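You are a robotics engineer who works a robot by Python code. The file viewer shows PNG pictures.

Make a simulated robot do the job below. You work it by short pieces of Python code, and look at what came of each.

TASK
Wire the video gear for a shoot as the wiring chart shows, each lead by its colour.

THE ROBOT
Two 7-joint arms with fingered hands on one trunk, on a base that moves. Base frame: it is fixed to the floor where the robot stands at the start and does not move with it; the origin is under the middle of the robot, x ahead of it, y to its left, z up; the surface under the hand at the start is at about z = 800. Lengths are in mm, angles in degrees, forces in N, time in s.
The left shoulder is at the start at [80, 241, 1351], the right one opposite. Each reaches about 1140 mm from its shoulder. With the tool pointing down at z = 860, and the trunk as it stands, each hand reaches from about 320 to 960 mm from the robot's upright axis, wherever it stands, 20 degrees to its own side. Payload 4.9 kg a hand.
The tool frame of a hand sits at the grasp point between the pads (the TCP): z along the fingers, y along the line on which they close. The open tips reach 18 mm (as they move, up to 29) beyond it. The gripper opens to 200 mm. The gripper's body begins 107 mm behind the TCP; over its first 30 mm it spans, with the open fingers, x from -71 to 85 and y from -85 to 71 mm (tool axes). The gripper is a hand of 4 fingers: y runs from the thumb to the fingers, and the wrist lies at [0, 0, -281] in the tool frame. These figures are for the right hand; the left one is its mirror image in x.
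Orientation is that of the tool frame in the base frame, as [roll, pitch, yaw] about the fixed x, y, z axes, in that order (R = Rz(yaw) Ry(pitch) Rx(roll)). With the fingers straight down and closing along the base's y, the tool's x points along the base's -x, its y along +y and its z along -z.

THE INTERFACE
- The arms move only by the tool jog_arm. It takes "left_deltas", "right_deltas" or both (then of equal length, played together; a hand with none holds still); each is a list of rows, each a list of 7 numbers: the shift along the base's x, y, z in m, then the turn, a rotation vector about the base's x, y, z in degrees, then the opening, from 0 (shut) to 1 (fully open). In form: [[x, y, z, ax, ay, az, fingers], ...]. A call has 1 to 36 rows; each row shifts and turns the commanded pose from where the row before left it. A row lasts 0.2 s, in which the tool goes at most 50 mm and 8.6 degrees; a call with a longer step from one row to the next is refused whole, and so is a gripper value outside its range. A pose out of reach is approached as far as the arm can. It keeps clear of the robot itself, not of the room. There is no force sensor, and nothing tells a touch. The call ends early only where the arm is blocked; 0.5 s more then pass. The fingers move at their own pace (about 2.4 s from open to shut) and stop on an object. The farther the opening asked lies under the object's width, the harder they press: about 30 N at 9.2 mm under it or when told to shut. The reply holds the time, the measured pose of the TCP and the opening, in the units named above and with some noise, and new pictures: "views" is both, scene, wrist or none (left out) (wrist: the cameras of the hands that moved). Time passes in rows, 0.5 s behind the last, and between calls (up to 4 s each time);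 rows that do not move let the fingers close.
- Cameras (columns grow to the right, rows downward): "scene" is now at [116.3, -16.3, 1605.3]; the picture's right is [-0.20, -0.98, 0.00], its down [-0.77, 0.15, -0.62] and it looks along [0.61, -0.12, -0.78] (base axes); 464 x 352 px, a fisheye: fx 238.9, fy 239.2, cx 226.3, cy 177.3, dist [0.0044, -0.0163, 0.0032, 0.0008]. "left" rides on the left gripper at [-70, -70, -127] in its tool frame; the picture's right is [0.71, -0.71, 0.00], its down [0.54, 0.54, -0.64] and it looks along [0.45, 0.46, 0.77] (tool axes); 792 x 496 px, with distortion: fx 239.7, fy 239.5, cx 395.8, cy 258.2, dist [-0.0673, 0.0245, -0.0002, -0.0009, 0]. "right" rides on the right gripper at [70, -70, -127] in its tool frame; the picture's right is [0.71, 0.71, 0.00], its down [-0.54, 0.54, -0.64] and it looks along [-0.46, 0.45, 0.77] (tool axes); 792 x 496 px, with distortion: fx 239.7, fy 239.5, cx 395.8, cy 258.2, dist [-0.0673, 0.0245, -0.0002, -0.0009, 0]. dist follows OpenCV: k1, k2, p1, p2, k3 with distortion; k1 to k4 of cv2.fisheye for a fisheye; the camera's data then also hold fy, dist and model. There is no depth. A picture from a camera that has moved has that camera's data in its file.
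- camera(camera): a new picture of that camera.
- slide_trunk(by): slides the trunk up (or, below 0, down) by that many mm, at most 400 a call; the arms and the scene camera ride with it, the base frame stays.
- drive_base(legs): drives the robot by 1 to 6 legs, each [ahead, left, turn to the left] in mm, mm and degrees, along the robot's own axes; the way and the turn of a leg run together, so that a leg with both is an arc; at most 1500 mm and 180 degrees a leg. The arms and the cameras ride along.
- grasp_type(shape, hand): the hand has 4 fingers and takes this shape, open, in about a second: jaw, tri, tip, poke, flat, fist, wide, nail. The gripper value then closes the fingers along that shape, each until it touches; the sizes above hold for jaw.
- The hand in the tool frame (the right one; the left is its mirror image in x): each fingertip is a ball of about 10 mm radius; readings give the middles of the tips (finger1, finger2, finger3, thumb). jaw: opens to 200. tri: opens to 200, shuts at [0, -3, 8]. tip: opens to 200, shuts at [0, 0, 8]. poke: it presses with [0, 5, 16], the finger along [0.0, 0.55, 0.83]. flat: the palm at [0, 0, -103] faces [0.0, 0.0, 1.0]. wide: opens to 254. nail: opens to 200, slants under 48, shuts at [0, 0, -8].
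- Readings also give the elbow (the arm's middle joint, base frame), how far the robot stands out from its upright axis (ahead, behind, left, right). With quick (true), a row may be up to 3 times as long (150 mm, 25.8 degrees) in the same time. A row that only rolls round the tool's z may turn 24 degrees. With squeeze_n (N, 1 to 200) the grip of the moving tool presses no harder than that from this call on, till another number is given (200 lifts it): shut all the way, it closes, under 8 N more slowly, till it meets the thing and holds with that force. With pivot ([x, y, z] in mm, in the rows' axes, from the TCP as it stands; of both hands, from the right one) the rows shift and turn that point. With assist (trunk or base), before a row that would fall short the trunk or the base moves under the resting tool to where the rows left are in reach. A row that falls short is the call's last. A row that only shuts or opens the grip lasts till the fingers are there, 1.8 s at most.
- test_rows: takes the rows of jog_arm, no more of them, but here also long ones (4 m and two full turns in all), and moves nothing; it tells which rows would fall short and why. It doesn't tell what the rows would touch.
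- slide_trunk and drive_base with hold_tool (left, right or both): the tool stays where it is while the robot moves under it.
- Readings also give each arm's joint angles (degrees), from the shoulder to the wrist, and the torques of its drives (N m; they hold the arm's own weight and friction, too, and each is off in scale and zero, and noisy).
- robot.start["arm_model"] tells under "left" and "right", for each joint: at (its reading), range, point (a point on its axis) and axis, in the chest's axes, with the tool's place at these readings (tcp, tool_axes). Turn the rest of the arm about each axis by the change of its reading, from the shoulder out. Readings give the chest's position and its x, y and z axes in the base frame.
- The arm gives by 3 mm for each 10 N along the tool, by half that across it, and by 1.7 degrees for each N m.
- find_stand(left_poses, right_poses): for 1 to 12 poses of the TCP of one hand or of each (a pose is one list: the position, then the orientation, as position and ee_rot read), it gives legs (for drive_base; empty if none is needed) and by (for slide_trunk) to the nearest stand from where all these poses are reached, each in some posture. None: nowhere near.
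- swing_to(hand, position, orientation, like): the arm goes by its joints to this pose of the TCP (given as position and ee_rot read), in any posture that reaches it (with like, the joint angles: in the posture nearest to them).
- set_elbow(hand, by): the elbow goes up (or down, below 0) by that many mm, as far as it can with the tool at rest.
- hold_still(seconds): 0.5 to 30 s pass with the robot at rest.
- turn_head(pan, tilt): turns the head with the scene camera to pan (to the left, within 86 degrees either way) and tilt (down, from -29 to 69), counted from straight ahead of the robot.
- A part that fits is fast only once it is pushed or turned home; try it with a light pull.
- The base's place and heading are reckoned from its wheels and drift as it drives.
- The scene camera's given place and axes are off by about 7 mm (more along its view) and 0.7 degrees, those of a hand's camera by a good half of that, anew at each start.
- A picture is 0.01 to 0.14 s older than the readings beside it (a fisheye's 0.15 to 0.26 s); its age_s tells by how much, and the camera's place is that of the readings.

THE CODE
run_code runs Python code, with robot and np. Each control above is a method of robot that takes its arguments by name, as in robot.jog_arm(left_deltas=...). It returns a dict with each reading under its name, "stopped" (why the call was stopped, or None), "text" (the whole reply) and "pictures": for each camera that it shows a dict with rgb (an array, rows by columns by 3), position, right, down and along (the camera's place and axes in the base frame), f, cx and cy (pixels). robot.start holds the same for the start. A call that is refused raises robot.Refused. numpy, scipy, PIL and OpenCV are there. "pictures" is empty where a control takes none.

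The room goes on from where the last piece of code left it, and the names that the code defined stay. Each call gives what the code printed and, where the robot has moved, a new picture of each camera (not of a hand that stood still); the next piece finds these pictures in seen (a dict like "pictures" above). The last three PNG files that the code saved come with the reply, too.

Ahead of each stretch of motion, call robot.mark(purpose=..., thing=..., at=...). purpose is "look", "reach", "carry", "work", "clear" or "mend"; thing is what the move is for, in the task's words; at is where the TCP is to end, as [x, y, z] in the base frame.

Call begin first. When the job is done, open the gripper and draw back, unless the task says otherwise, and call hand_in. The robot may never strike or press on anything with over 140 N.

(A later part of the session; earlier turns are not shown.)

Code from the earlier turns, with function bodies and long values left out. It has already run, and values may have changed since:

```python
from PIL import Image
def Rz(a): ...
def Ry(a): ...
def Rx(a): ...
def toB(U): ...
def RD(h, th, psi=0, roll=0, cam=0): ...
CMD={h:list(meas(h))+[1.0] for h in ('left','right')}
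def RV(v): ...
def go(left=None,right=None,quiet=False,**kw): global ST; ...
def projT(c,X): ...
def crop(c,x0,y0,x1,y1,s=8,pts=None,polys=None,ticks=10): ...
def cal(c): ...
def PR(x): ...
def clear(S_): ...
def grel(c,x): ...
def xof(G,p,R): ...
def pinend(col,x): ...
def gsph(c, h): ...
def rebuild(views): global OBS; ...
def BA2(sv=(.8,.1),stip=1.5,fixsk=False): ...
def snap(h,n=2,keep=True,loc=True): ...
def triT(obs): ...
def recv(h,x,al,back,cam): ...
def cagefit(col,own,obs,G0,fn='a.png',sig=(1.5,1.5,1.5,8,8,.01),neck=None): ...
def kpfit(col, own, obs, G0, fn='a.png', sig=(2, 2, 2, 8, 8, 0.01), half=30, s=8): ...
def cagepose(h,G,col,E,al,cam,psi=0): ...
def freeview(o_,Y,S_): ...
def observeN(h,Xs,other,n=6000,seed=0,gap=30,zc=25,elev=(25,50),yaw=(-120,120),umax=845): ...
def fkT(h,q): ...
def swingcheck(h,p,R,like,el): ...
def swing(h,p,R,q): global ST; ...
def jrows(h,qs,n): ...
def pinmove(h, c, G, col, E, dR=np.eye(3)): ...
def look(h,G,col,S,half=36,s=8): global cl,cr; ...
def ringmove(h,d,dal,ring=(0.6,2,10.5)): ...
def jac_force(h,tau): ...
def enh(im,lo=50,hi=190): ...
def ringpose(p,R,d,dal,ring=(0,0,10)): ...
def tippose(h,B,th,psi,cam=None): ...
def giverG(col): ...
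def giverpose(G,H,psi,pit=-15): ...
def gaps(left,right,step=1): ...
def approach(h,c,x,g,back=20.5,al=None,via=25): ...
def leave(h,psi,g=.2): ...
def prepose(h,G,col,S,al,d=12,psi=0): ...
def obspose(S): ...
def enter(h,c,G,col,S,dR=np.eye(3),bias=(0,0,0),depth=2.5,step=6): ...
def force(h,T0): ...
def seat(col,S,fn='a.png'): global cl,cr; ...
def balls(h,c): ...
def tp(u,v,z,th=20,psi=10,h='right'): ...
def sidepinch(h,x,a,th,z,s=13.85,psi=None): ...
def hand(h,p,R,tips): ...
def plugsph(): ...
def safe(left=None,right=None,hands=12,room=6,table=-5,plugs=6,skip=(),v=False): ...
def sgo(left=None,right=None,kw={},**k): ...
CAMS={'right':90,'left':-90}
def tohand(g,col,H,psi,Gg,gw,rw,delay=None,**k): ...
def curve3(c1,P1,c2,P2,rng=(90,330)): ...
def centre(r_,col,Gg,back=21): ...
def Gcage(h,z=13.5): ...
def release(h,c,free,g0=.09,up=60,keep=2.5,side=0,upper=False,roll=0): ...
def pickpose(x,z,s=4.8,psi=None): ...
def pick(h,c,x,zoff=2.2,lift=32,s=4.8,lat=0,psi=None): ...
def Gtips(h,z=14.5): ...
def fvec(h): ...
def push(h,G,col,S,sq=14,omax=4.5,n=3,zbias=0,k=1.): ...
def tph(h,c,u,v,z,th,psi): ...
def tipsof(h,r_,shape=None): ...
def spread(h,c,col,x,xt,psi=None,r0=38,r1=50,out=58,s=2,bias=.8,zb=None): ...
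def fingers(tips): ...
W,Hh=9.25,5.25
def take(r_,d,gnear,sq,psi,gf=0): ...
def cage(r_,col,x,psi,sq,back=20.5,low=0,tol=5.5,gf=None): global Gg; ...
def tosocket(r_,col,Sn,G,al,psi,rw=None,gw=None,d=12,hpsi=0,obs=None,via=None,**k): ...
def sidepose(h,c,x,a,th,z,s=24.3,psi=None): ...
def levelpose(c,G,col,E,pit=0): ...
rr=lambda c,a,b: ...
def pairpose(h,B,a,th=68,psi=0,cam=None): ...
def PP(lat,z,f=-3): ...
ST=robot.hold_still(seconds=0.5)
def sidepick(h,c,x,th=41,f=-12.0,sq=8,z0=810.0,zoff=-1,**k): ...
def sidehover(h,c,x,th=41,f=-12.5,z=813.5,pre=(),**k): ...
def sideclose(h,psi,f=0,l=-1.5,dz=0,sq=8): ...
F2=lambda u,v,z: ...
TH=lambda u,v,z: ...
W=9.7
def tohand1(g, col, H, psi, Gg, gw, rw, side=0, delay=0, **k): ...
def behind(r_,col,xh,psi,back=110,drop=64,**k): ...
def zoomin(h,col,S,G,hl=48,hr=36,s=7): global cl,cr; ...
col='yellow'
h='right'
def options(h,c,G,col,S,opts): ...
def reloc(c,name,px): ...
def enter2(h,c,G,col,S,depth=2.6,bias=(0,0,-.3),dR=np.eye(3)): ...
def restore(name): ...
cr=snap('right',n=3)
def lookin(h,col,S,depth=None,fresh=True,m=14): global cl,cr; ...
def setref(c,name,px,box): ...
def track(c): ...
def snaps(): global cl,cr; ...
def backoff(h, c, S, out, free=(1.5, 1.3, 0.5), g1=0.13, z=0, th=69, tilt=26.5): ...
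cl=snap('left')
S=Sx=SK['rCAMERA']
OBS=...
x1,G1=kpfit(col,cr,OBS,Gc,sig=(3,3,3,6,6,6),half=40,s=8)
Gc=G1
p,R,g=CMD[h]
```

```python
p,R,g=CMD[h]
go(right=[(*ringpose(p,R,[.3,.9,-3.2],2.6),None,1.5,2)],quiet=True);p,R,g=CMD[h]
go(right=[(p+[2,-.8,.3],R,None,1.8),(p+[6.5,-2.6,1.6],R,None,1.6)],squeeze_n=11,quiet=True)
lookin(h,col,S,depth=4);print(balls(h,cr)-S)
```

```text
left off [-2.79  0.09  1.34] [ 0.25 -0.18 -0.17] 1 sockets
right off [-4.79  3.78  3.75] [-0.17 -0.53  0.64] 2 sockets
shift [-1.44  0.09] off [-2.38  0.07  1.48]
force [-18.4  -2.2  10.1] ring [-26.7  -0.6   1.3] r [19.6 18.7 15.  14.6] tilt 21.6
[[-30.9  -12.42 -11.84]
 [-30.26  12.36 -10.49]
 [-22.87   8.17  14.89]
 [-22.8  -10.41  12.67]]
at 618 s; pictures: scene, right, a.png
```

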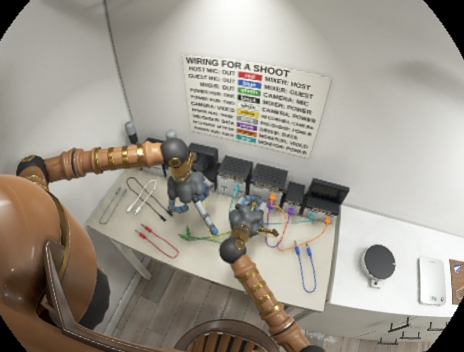

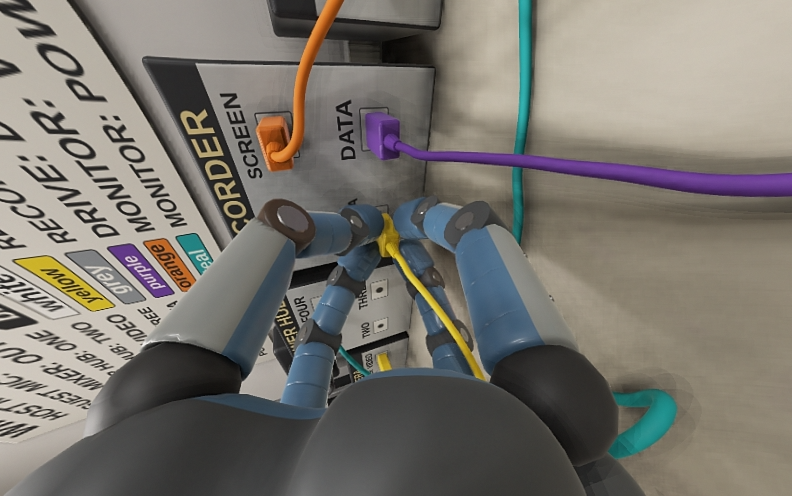

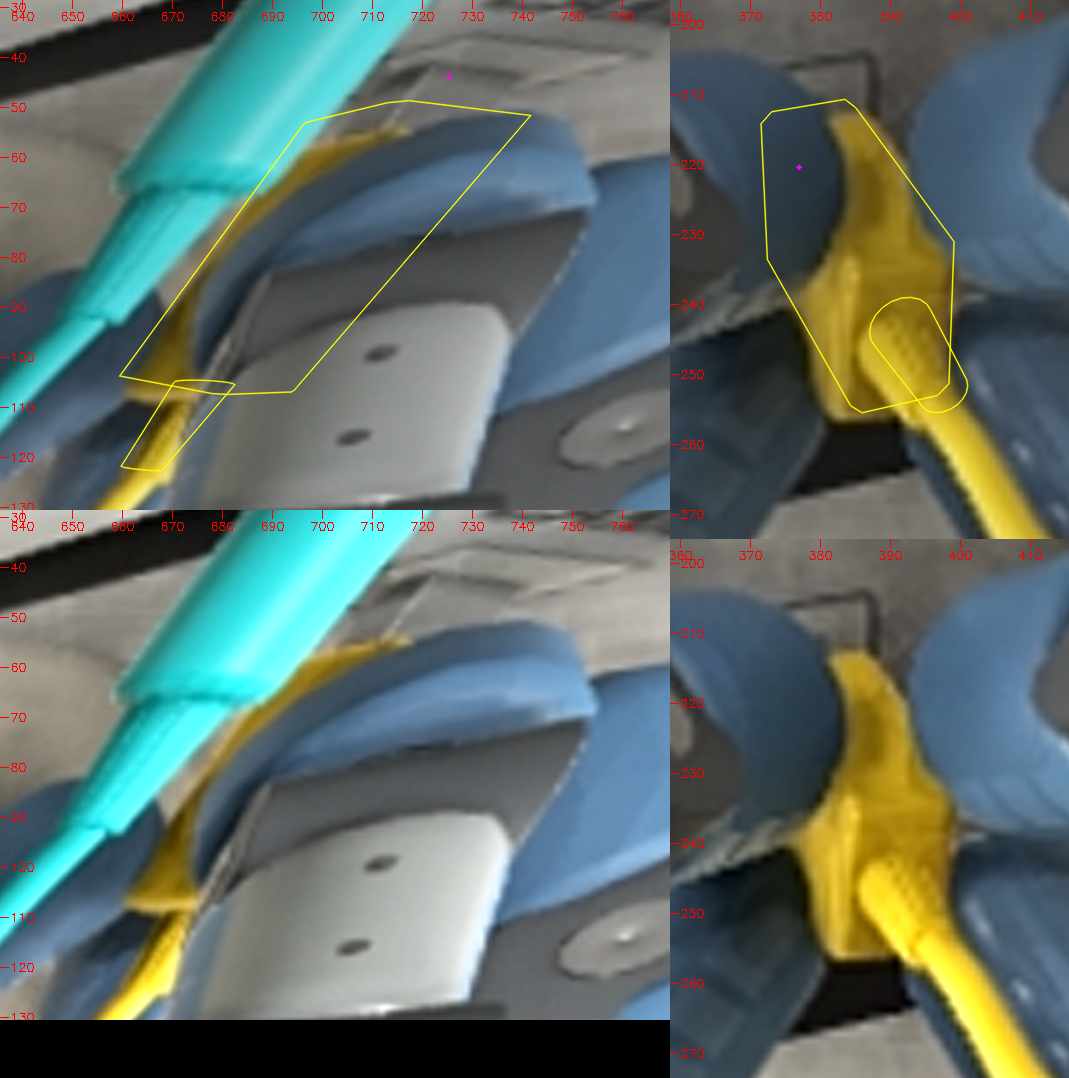

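```python
p,R,g=CMD[h]
go(right=[(p+[0,-.2,3],R,None,1.2)],quiet=True)
lookin(h,col,S,depth=4);print(balls(h,cr)-S)
```

```text
left off [-2.18 -0.1   1.02] [ 0.25 -0.16 -0.17] 1 sockets
right off [-4.44  3.63  1.82] [-0.22 -0.2   0.55] 2 sockets
shift [-2.13  1.42] off [-1.93 -0.36  1.03]
force [-15.3  -0.5   4.2] ring [-26.5  -1.1   2. ] r [19.6 18.1 14.7 14.6] tilt 21.9
[[-30.66 -12.8  -10.77]
 [-29.71  10.49 -10.05]
 [-23.28   8.64  15.15]
 [-22.42 -10.78  13.69]]
at 619 s; pictures: scene, a.png
```

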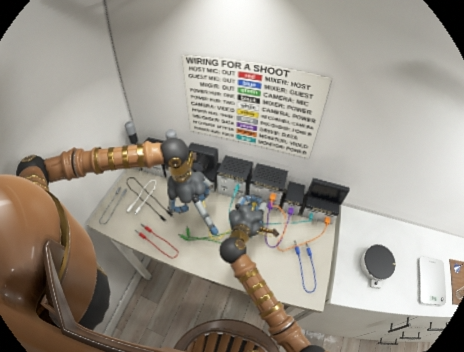

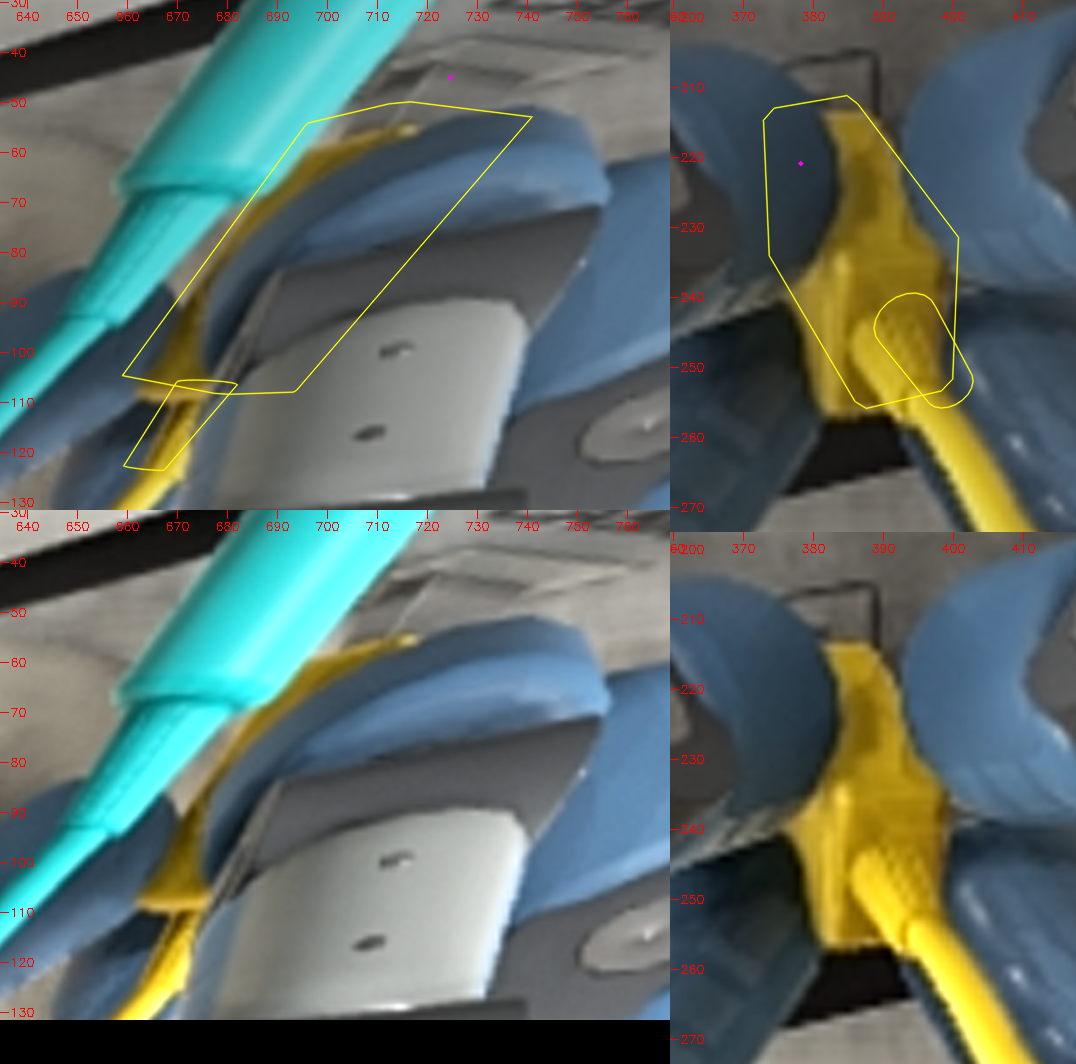

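```python
x0=np.r_[S-[20.2,0,-2],0,-5,0]
x1,G1=kpfit(col,cr,[(cl,(0,W,Hh),(714.5,54.3),1),(cl,(0,W,-Hh),(692.5,60.7),1.5),(cl,(-27.7,W,-Hh),(661.3,109.6),.8),(cl,(6.4,7,2.25),(721,42.3),1),(cr,(-27.7,-W,Hh),(383.5,234.3),.7),(cr,(-27.7,-W,-Hh),(399.3,233.3),.7),(cr,(-27.7,W,Hh),(382,257.2),.8),(cr,(0,-W,-Hh),(388,213.3),1),(cr,-38.7,(393,256),1)],grel(cr,x0),sig=(3,3,3,8,8,8),half=40,s=8)
print(pinend(col,x1)-S,'\n',(balls('right',cr)-x1[:3])@PR(x1));t=np.array(ST['right_fingertips'])
print(clear(hand(h,*cr['tcp'],t))['table'],clear(hand(h,*cr['tcp'],tipsof(h,np.hypot(t[:,0],t[:,1]))))['table'])
```

```text
res [ 0.16 -0.04 -0.32  0.07 -0.39 -0.19  0.1   0.15 -0.17 -0.17 -0.17 -0.14 -0.4   0.32  0.18 -0.19  0.38 -0.04] plug [883.46  88.41 841.06   0.05  -6.45   5.  ] 
 in hand: centre [-0.16 -0.13 12.98] axis [-19.45 -18.23  96.38] pin end [-4.41 -4.11 34.04] | pin at [905.17  88.43 838.6 ]
[ 1.15 -0.63 -0.56] 
 [[ -8.62 -13.29 -12.62]
 [ -7.73   9.98 -13.82]
 [ -4.17  10.38  12.  ]
 [ -3.18  -9.09  12.35]]
(np.float64(1.0182590147425117), 30) (np.float64(4.876496540092035), 30)
at 619 s; pictures: a.png
```

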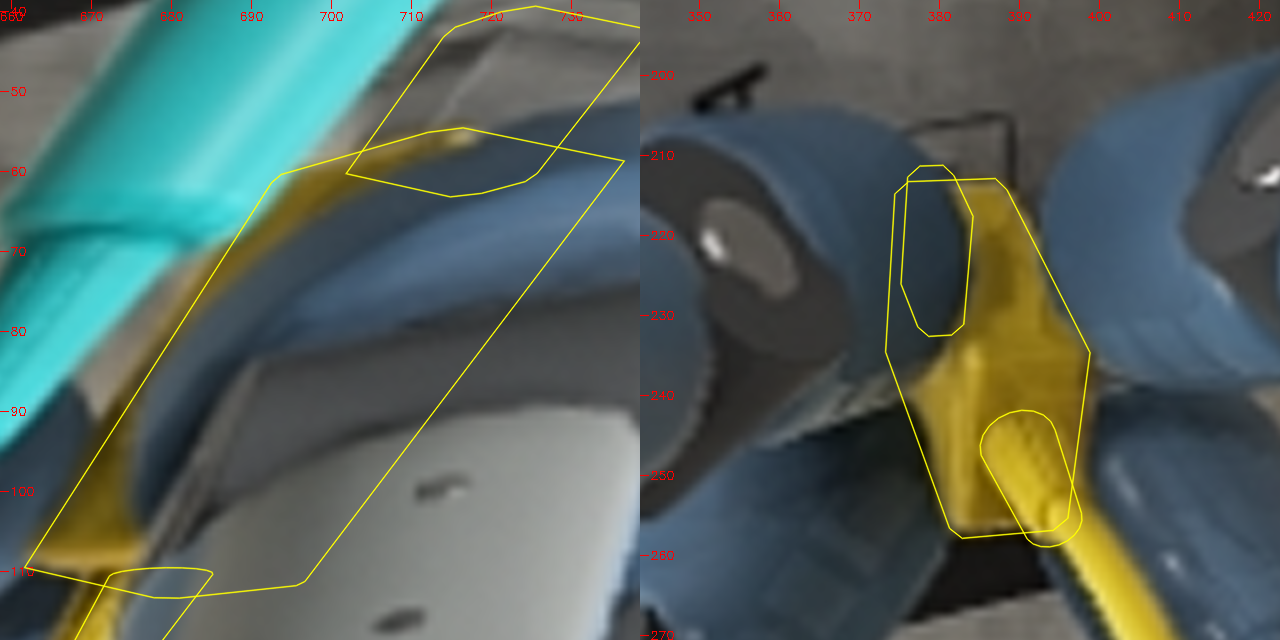

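```python
p,R,g=CMD[h]
go(right=[(p+[-5,2.2,0],R,None,2.5)],quiet=True);p,R,g=CMD[h];c_=p+R@[0,0,10];R1=Rx(-2.5)@Ry(3.5)@R
go(right=[(None,None,None),(c_+[0.3,.6,-5.5]-R1@[0,0,10],R1,None,1.4,2)],squeeze_n=7,quiet=True)
lookin(h,col,S,depth=1.5);print(balls(h,cr)-S)
```

```text
left off [-2.7  -0.19  1.25] [ 0.26 -0.18 -0.17] 1 sockets
right off [-0.81  1.82  5.32] [-0.04 -0.93  0.34] 2 sockets
shift [-2.09  0.23] off [-2.38 -0.08  1.59]
force [-16.7  -5.2  13.5] ring [-26.7   0.1   1.8] r [19.1 18.4 17.8 15.8] tilt 24.6
[[-31.99 -12.23 -11.42]
 [-31.37  13.12 -10.52]
 [-20.34   9.63  15.8 ]
 [-22.94 -10.07  13.21]]
at 621 s; pictures: scene, right, a.png
```

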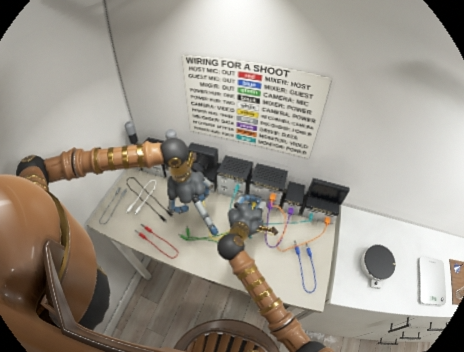

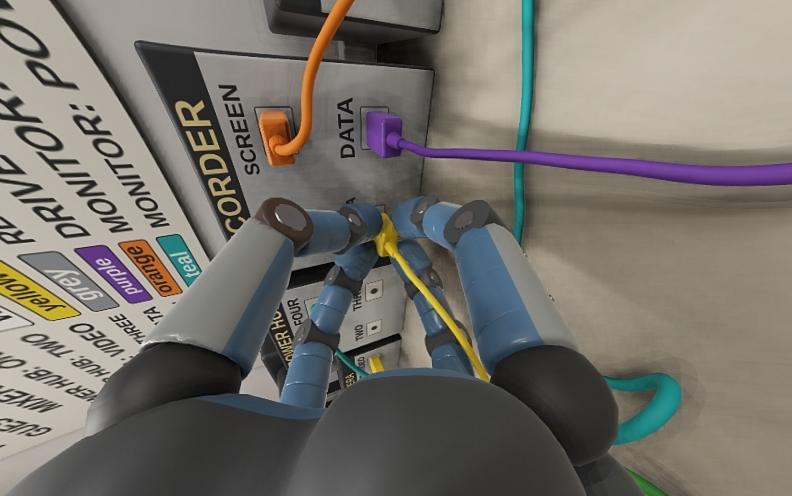

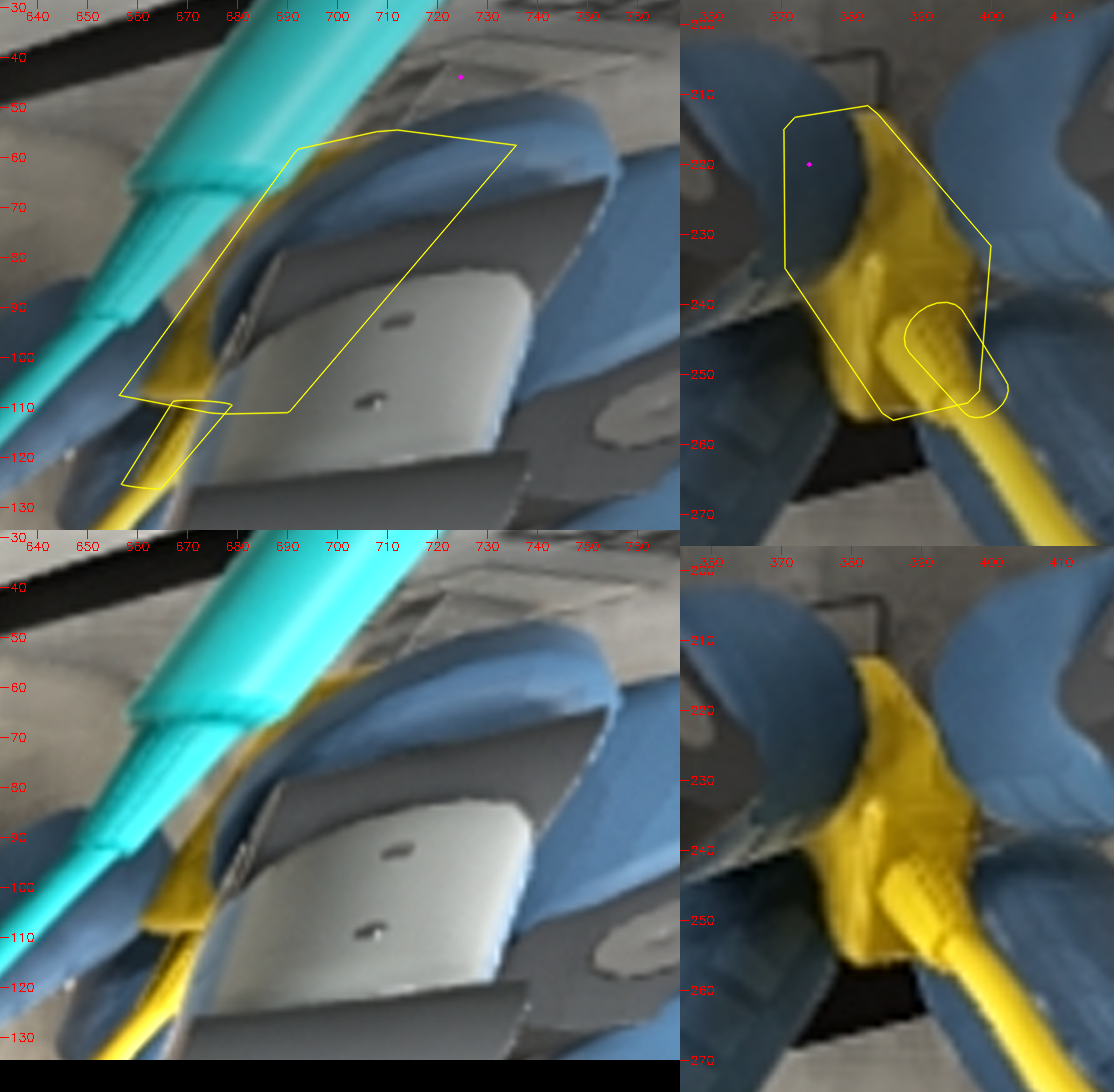

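```python
p,R,g=CMD[h]
go(right=[(p+[-1,.3,.3],R,None,1),(None,None,None),(None,None,None)],squeeze_n=3,quiet=True)
lookin(h,col,S,depth=1.5);print(balls(h,cr)-S)
```

```text
left off [-2.12  0.05  1.05] [ 0.25 -0.16 -0.17] 1 sockets
right off [0.28 1.37 3.69] [ 0.14 -0.58  0.3 ] 3 sockets
shift [-1.78  1.62] off [-1.86 -0.35  0.86]
force [-9.3 -2.7  7. ] ring [-26.   -0.2   0.2] r [19.6 19.7 18.1 14.6] tilt 24.9
[[-30.91 -16.22  -9.18]
 [-29.91  13.44 -13.94]
 [-20.45  11.77  13.16]
 [-22.89  -9.69  10.61]]
at 622 s; pictures: scene, a.png
```

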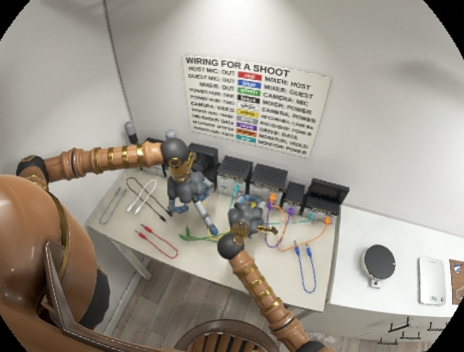

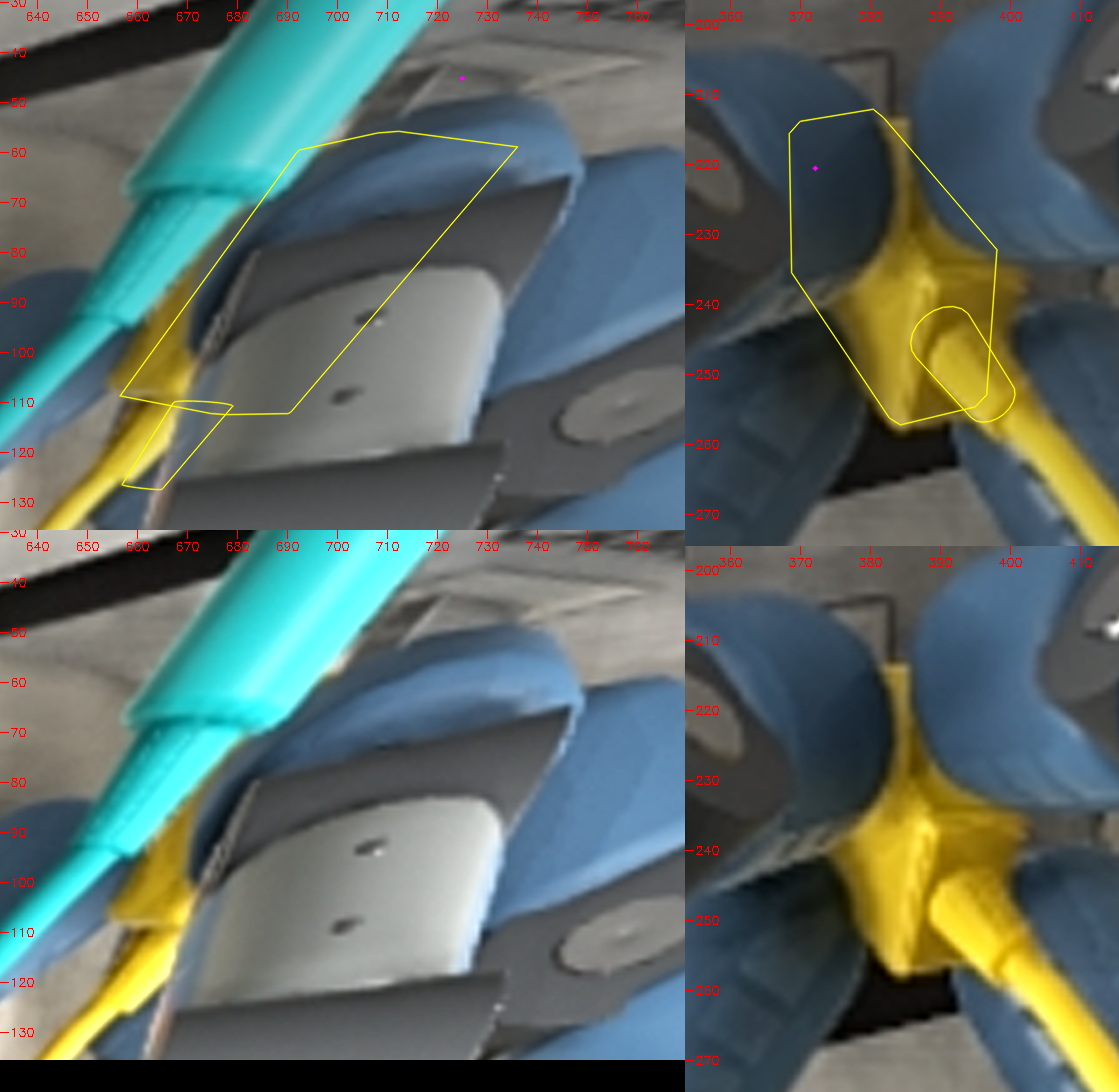

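```python
x0=np.r_[S-[20.4,0,0],0,2,7]
x1,G1=kpfit(col,cr,[(cl,(-27.7,W,-Hh),(654,108),.8),(cl,(-27.7,W,Hh),(669,108.5),1.5),(cl,(6.6,7,2.25),(721,42.5),1),(cl,-38.7,(655.5,123.5),1),(cr,(-27.7,-W,Hh),(388.7,235.7),.7),(cr,(-27.7,-W,-Hh),(402.5,235.3),1),(cr,(-27.7,W,Hh),(385,258.3),.8),(cr,(-27.7,W,-Hh),(396.5,255.5),2),(cr,(0,-W,-Hh),(386,213.3),1.2),(cr,-38.7,(399.5,256.5),1)],grel(cr,x0),sig=(1.2,1.2,1.2,8,8,10),half=40,s=8)
print(pinend(col,x1)-S,'\n',(balls('right',cr)-x1[:3])@PR(x1));t=np.array(ST['right_fingertips'])
print(clear(hand(h,*cr['tcp'],t))['table'],clear(hand(h,*cr['tcp'],tipsof(h,np.hypot(t[:,0],t[:,1]))))['table'])
Image.fromarray(enh(crop(cal(cl),690,25,760,65,16,pts=projT(cal(cl),np.array([S+[0,a*7,b*2.25] for a in(1,-1) for b in(1,-1)]+[S]))),50,170)).save('b.png')
```

```text
res [-0.6  -0.44 -0.18 -0.25  0.07 -0.01 -0.05  1.04 -0.15 -0.23  0.03 -0.5  -0.82  0.04 -0.    0.17 -0.1  -0.18  0.13  0.03] plug [883.39  89.95 837.58  -4.19   0.84   7.78] 
 in hand: centre [-0.98  0.14 13.83] axis [-25.9  -35.07  90.  ] pin end [-6.64 -7.52 33.49] | pin at [905.18  88.35 837.9 ]
[ 1.16 -0.71 -1.26] 
 [[ -9.12 -18.66  -4.99]
 [-10.35  10.08 -13.7 ]
 [ -0.41  12.77  13.13]
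 [ -1.31  -8.96  13.55]]
(np.float64(3.0896729646312906), 30) (np.float64(2.9020839989075284), 30)
at 622 s; pictures: a.png, b.png
```

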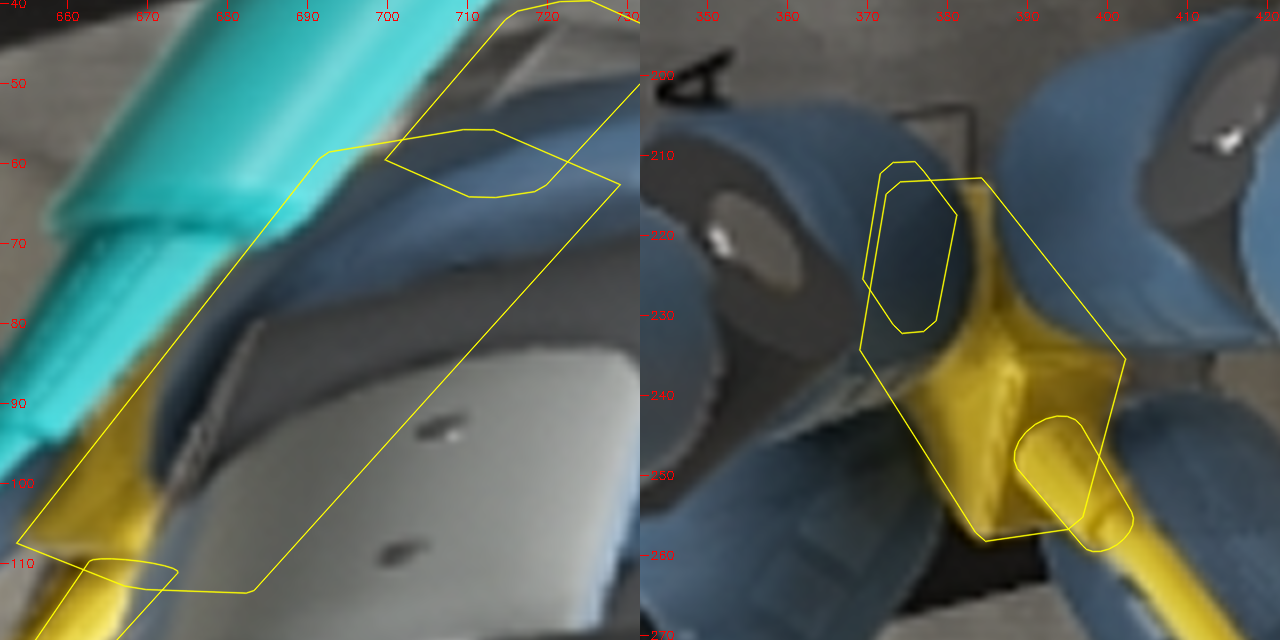

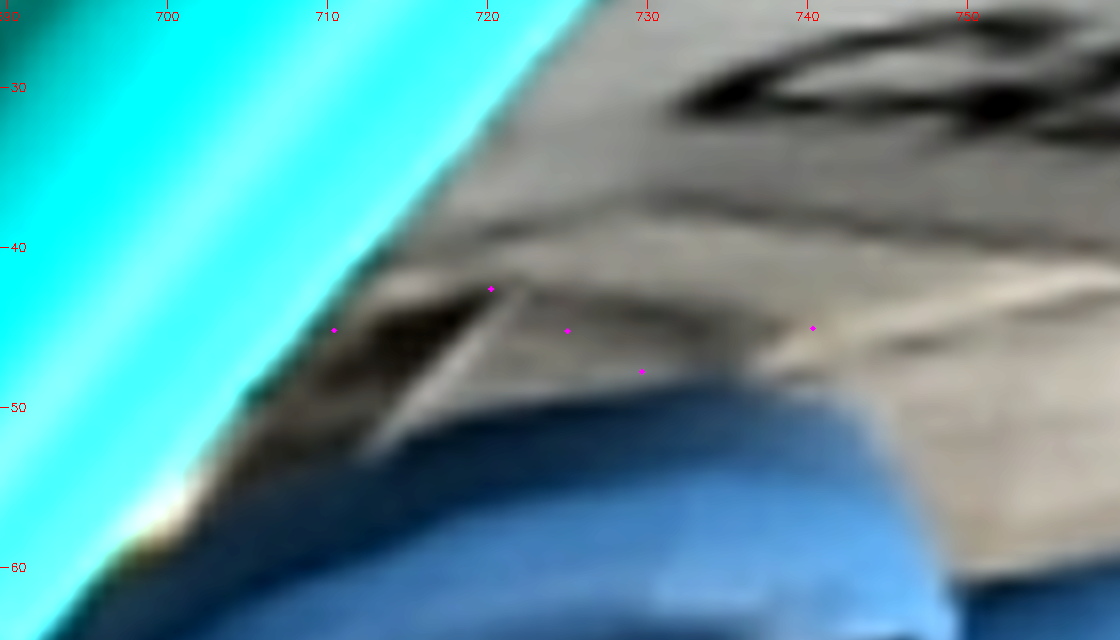

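```python
p,R,g=CMD[h];dR=Rz(3)@Rx(-6)@Ry(1.5);E=S+[1,0,-.5]-cr['off'];p1=E+dR@(p-E)+[0,0,1.2];R1=dR@R
print(clear(hand(h,p1+cr['off']-[0,0,1],R1,tipsof(h,np.hypot(t[:,0],t[:,1]))))['table'])
go(right=[(p1,R1,None,1.5,2)],squeeze_n=5,quiet=True)
go(right=[(p1+[2,-.8,.3],R1,None,1.8),(p1+[6,-2.4,1],R1,None,1.6)],squeeze_n=11,quiet=True)
lookin(h,col,S,depth=4);print(balls(h,cr)-S)
```

```text
(np.float64(1.4339343578585613), 30)
left off [-2.66  0.15  1.12] [ 0.25 -0.17 -0.17] 1 sockets
right off [-3.75  4.26  2.49] [-0.21 -0.53  0.5 ] 1 sockets
shift [-0.75  0.2 ] off [-2.25  0.06  1.12]
force [-22.4  -1.3  10.2] ring [-25.   -0.6   1.9] r [17.7 18.6 16.6 12.3] tilt 26.0
[[-29.41 -16.04  -4.74]
 [-29.93   9.44 -12.6 ]
 [-19.27  11.22  12.71]
 [-21.36  -6.9   12.38]]
at 625 s; pictures: scene, right, a.png
```

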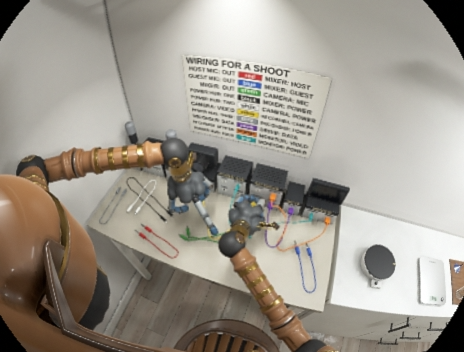

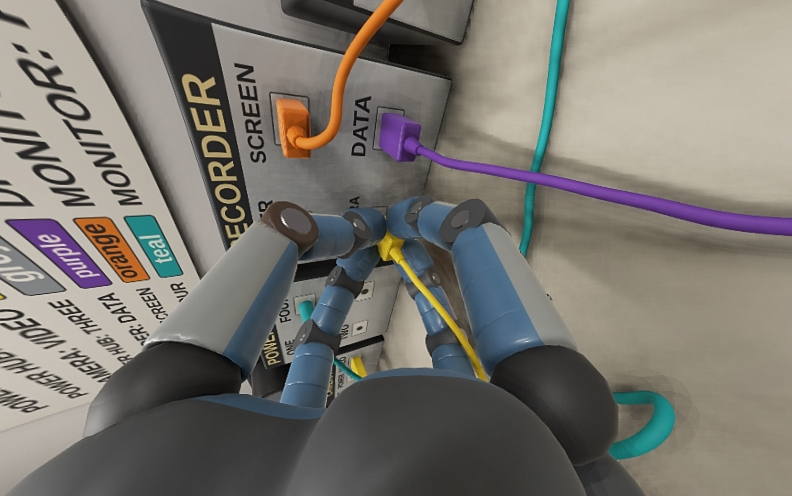

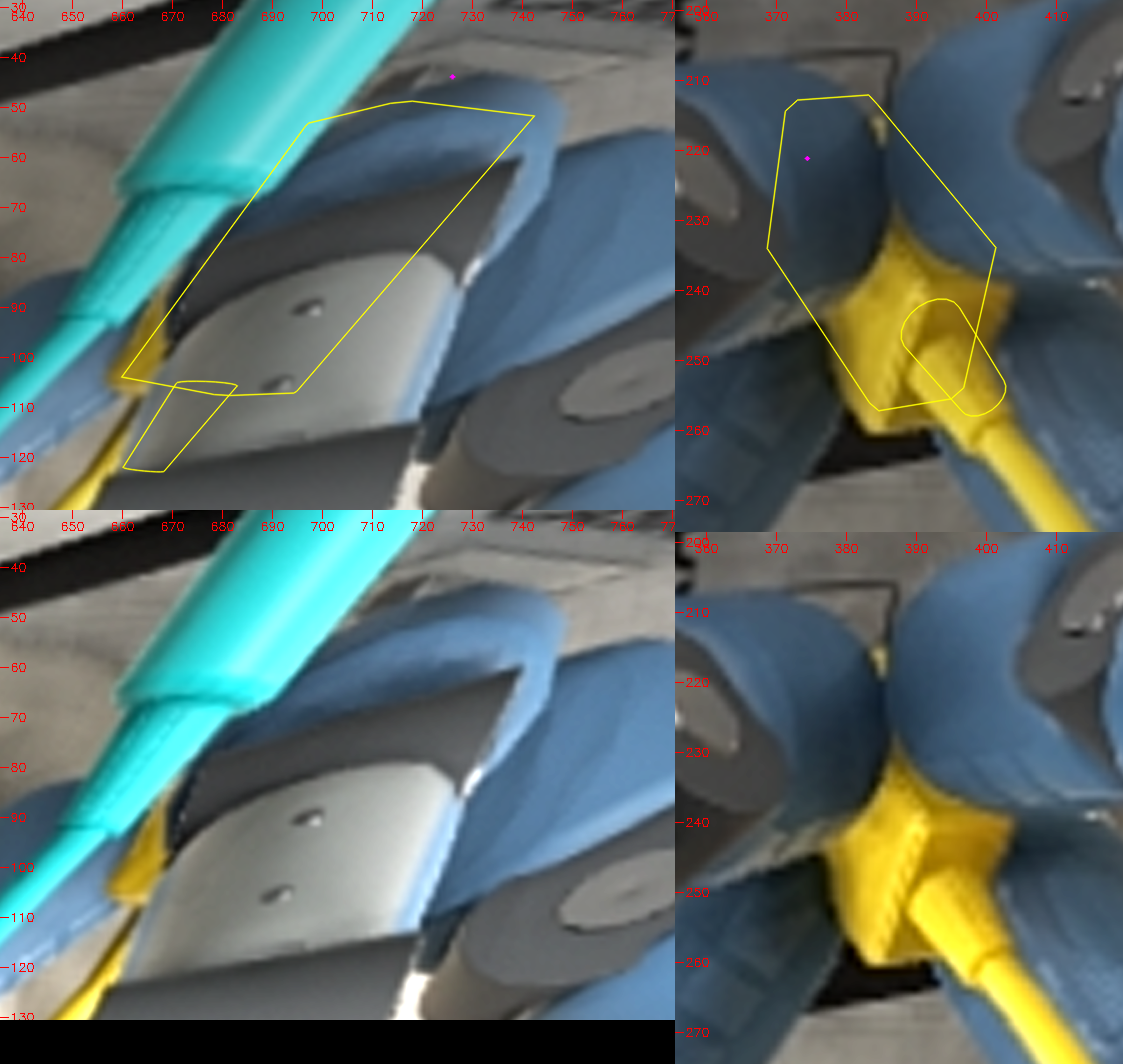

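```python
p,R,g=CMD[h];free=np.array([2.4,1.0,.8]);p0=cr['tcp'][0]-free
R2=RD(h,90-22.5,0,0,CAMS[h]);p2=S+[-25.3,0,1.3]-free-R2@[0,0,7.5]
print(clear(hand(h,p2+free,R2,tipsof(h,20.5)))['table'],p2-p0)
robot.mark(purpose='mend',thing='yellow plug, gripped anew in the mouth of the socket',at=toB(p2).tolist())
go(right=[(p0+[1.8,0,0],R,None,2.5)],squeeze_n=4,quiet=True)
go(right=[(p0+[1.2,0,0],R,.105,3),(p2,R2,.105,1.5,3.5)],quiet=True)
lookin(h,col,S,depth=1.5);print(balls(h,cr)-S)
```

```text
(np.float64(3.3930034342888575), 12) [-0.9   0.23 -1.41]
left off [-2.11  0.02  1.02] [ 0.26 -0.16 -0.17] 1 sockets
right off [2.68 1.64 0.11] [-0.23 -0.17 -0.23] 2 sockets
shift [-1.36  1.48] off [-1.84 -0.31  0.76]
force [-1.8 -1.  -0.6] ring [-24.3   0.7   0.4] r [21.3 20.2 22.  20.2] tilt 22.3
[[-29.5  -14.99 -13.24]
 [-30.34  14.5  -13.04]
 [-18.21  16.68  14.08]
 [-19.34 -13.58  13.85]]
at 628 s; pictures: scene, right, a.png
```

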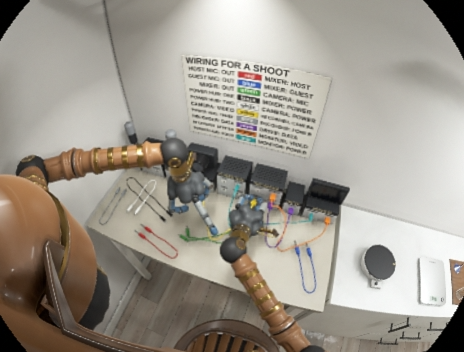

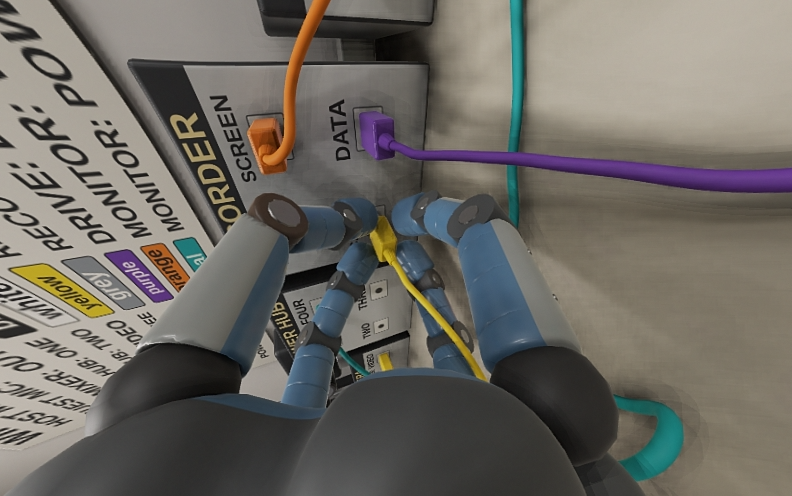

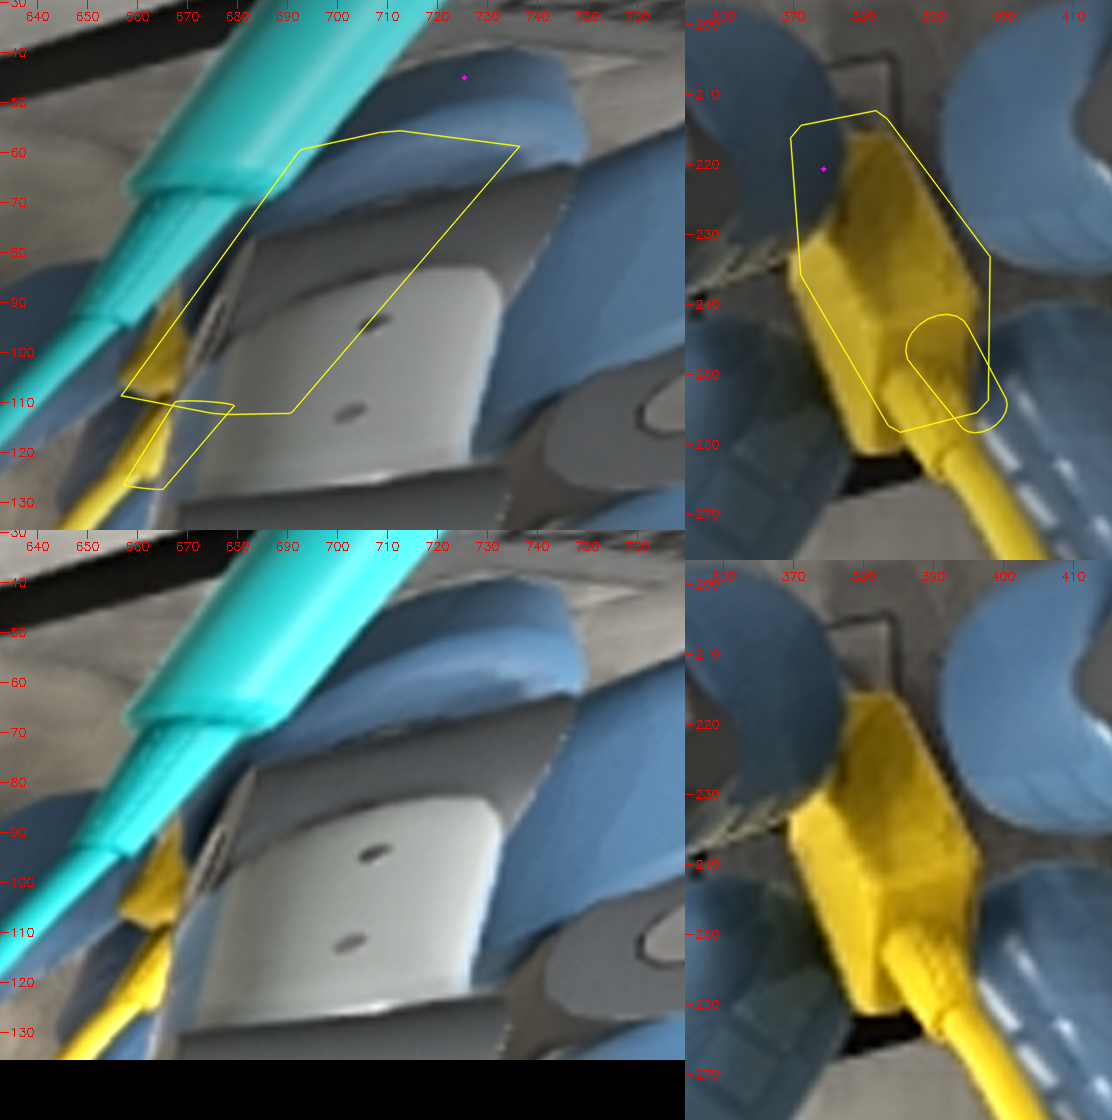

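```python
p,R,g=CMD[h]
go(right=[(p+[0,-.8,0],R,0,2),(None,None,0)],squeeze_n=7,quiet=True);print(ST['right_fingertips'])
lookin(h,col,S,depth=1.5);print(balls(h,cr)-S)
```

```text
[[16.0, -0.2, 7.1], [2.0, 18.3, 8.0], [-20.4, -0.2, 8.9], [-0.1, -16.1, 7.2]]
left off [-2.01 -0.    0.91] [ 0.26 -0.15 -0.17] 1 sockets
right off [3.35 1.03 0.96] [-0.25 -0.16 -0.17] 2 sockets
shift [-1.04  1.42] off [-1.81 -0.31  0.63]
force [-4.1 -1.3  3.5] ring [-24.   -0.    1.5] r [16.  18.4 20.4 16.1] tilt 22.3
[[-28.99 -12.29  -8.65]
 [-29.3   10.68 -12.03]
 [-17.47  13.52  14.36]
 [-20.3  -12.08  12.24]]
at 629 s; pictures: scene, right, a.png
```

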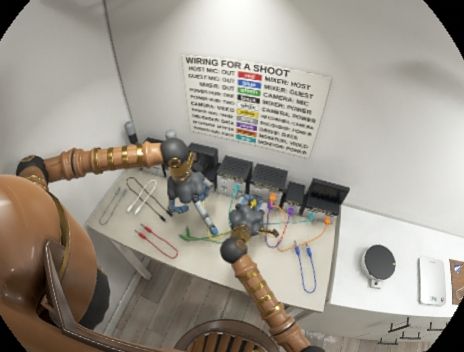

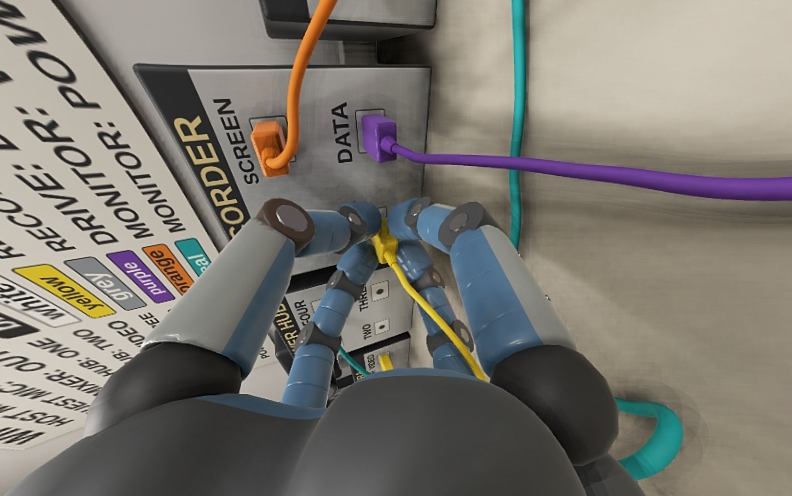

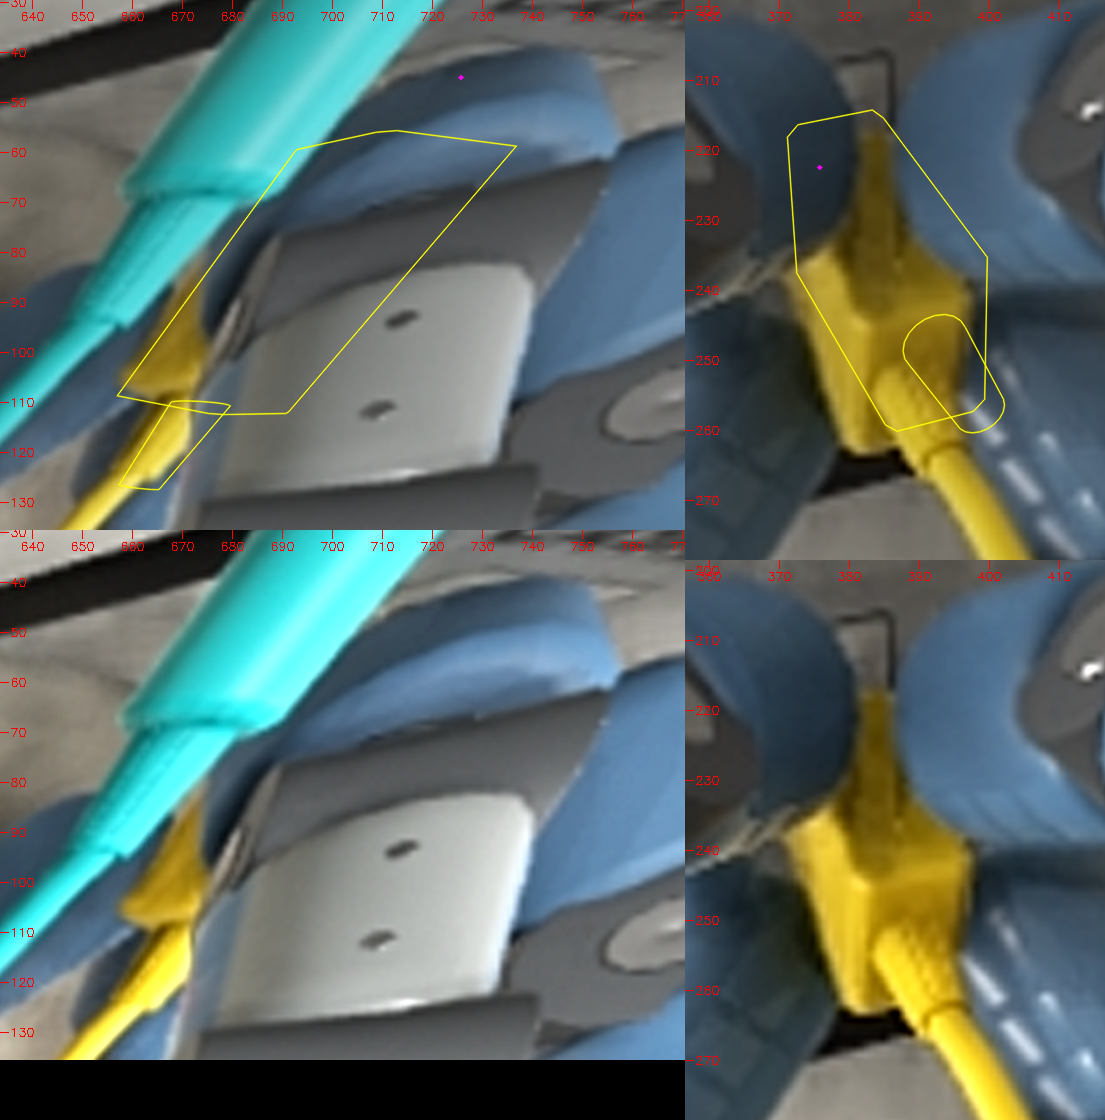

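```python
p,R,g=CMD[h]
go(right=[(p+[2,-3,-1.6],R,None,1.6),(p+[8.5,-5.6,-1.2],R,None,1.7)],squeeze_n=10,quiet=True)
lookin(h,col,S,depth=4);print(balls(h,cr)-S)
```

```text
left off [-2.59  0.02  1.18] [ 0.26 -0.17 -0.17] 1 sockets
right off [-2.68  2.55  2.39] [ 0.1  -0.43  0.3 ] 3 sockets
shift [ 0.48 -0.82] off [-2.44  0.32  1.08]
force [-14.9  -2.3   6.6] ring [-22.7  -2.7   3.3] r [10.6 15.1 21.  11.7] tilt 22.1
[[-26.5  -12.04  -4.76]
 [-27.63   5.01  -8.36]
 [-15.41   9.27  15.99]
 [-21.27 -13.03  10.51]]
at 631 s; pictures: scene, right, a.png
```

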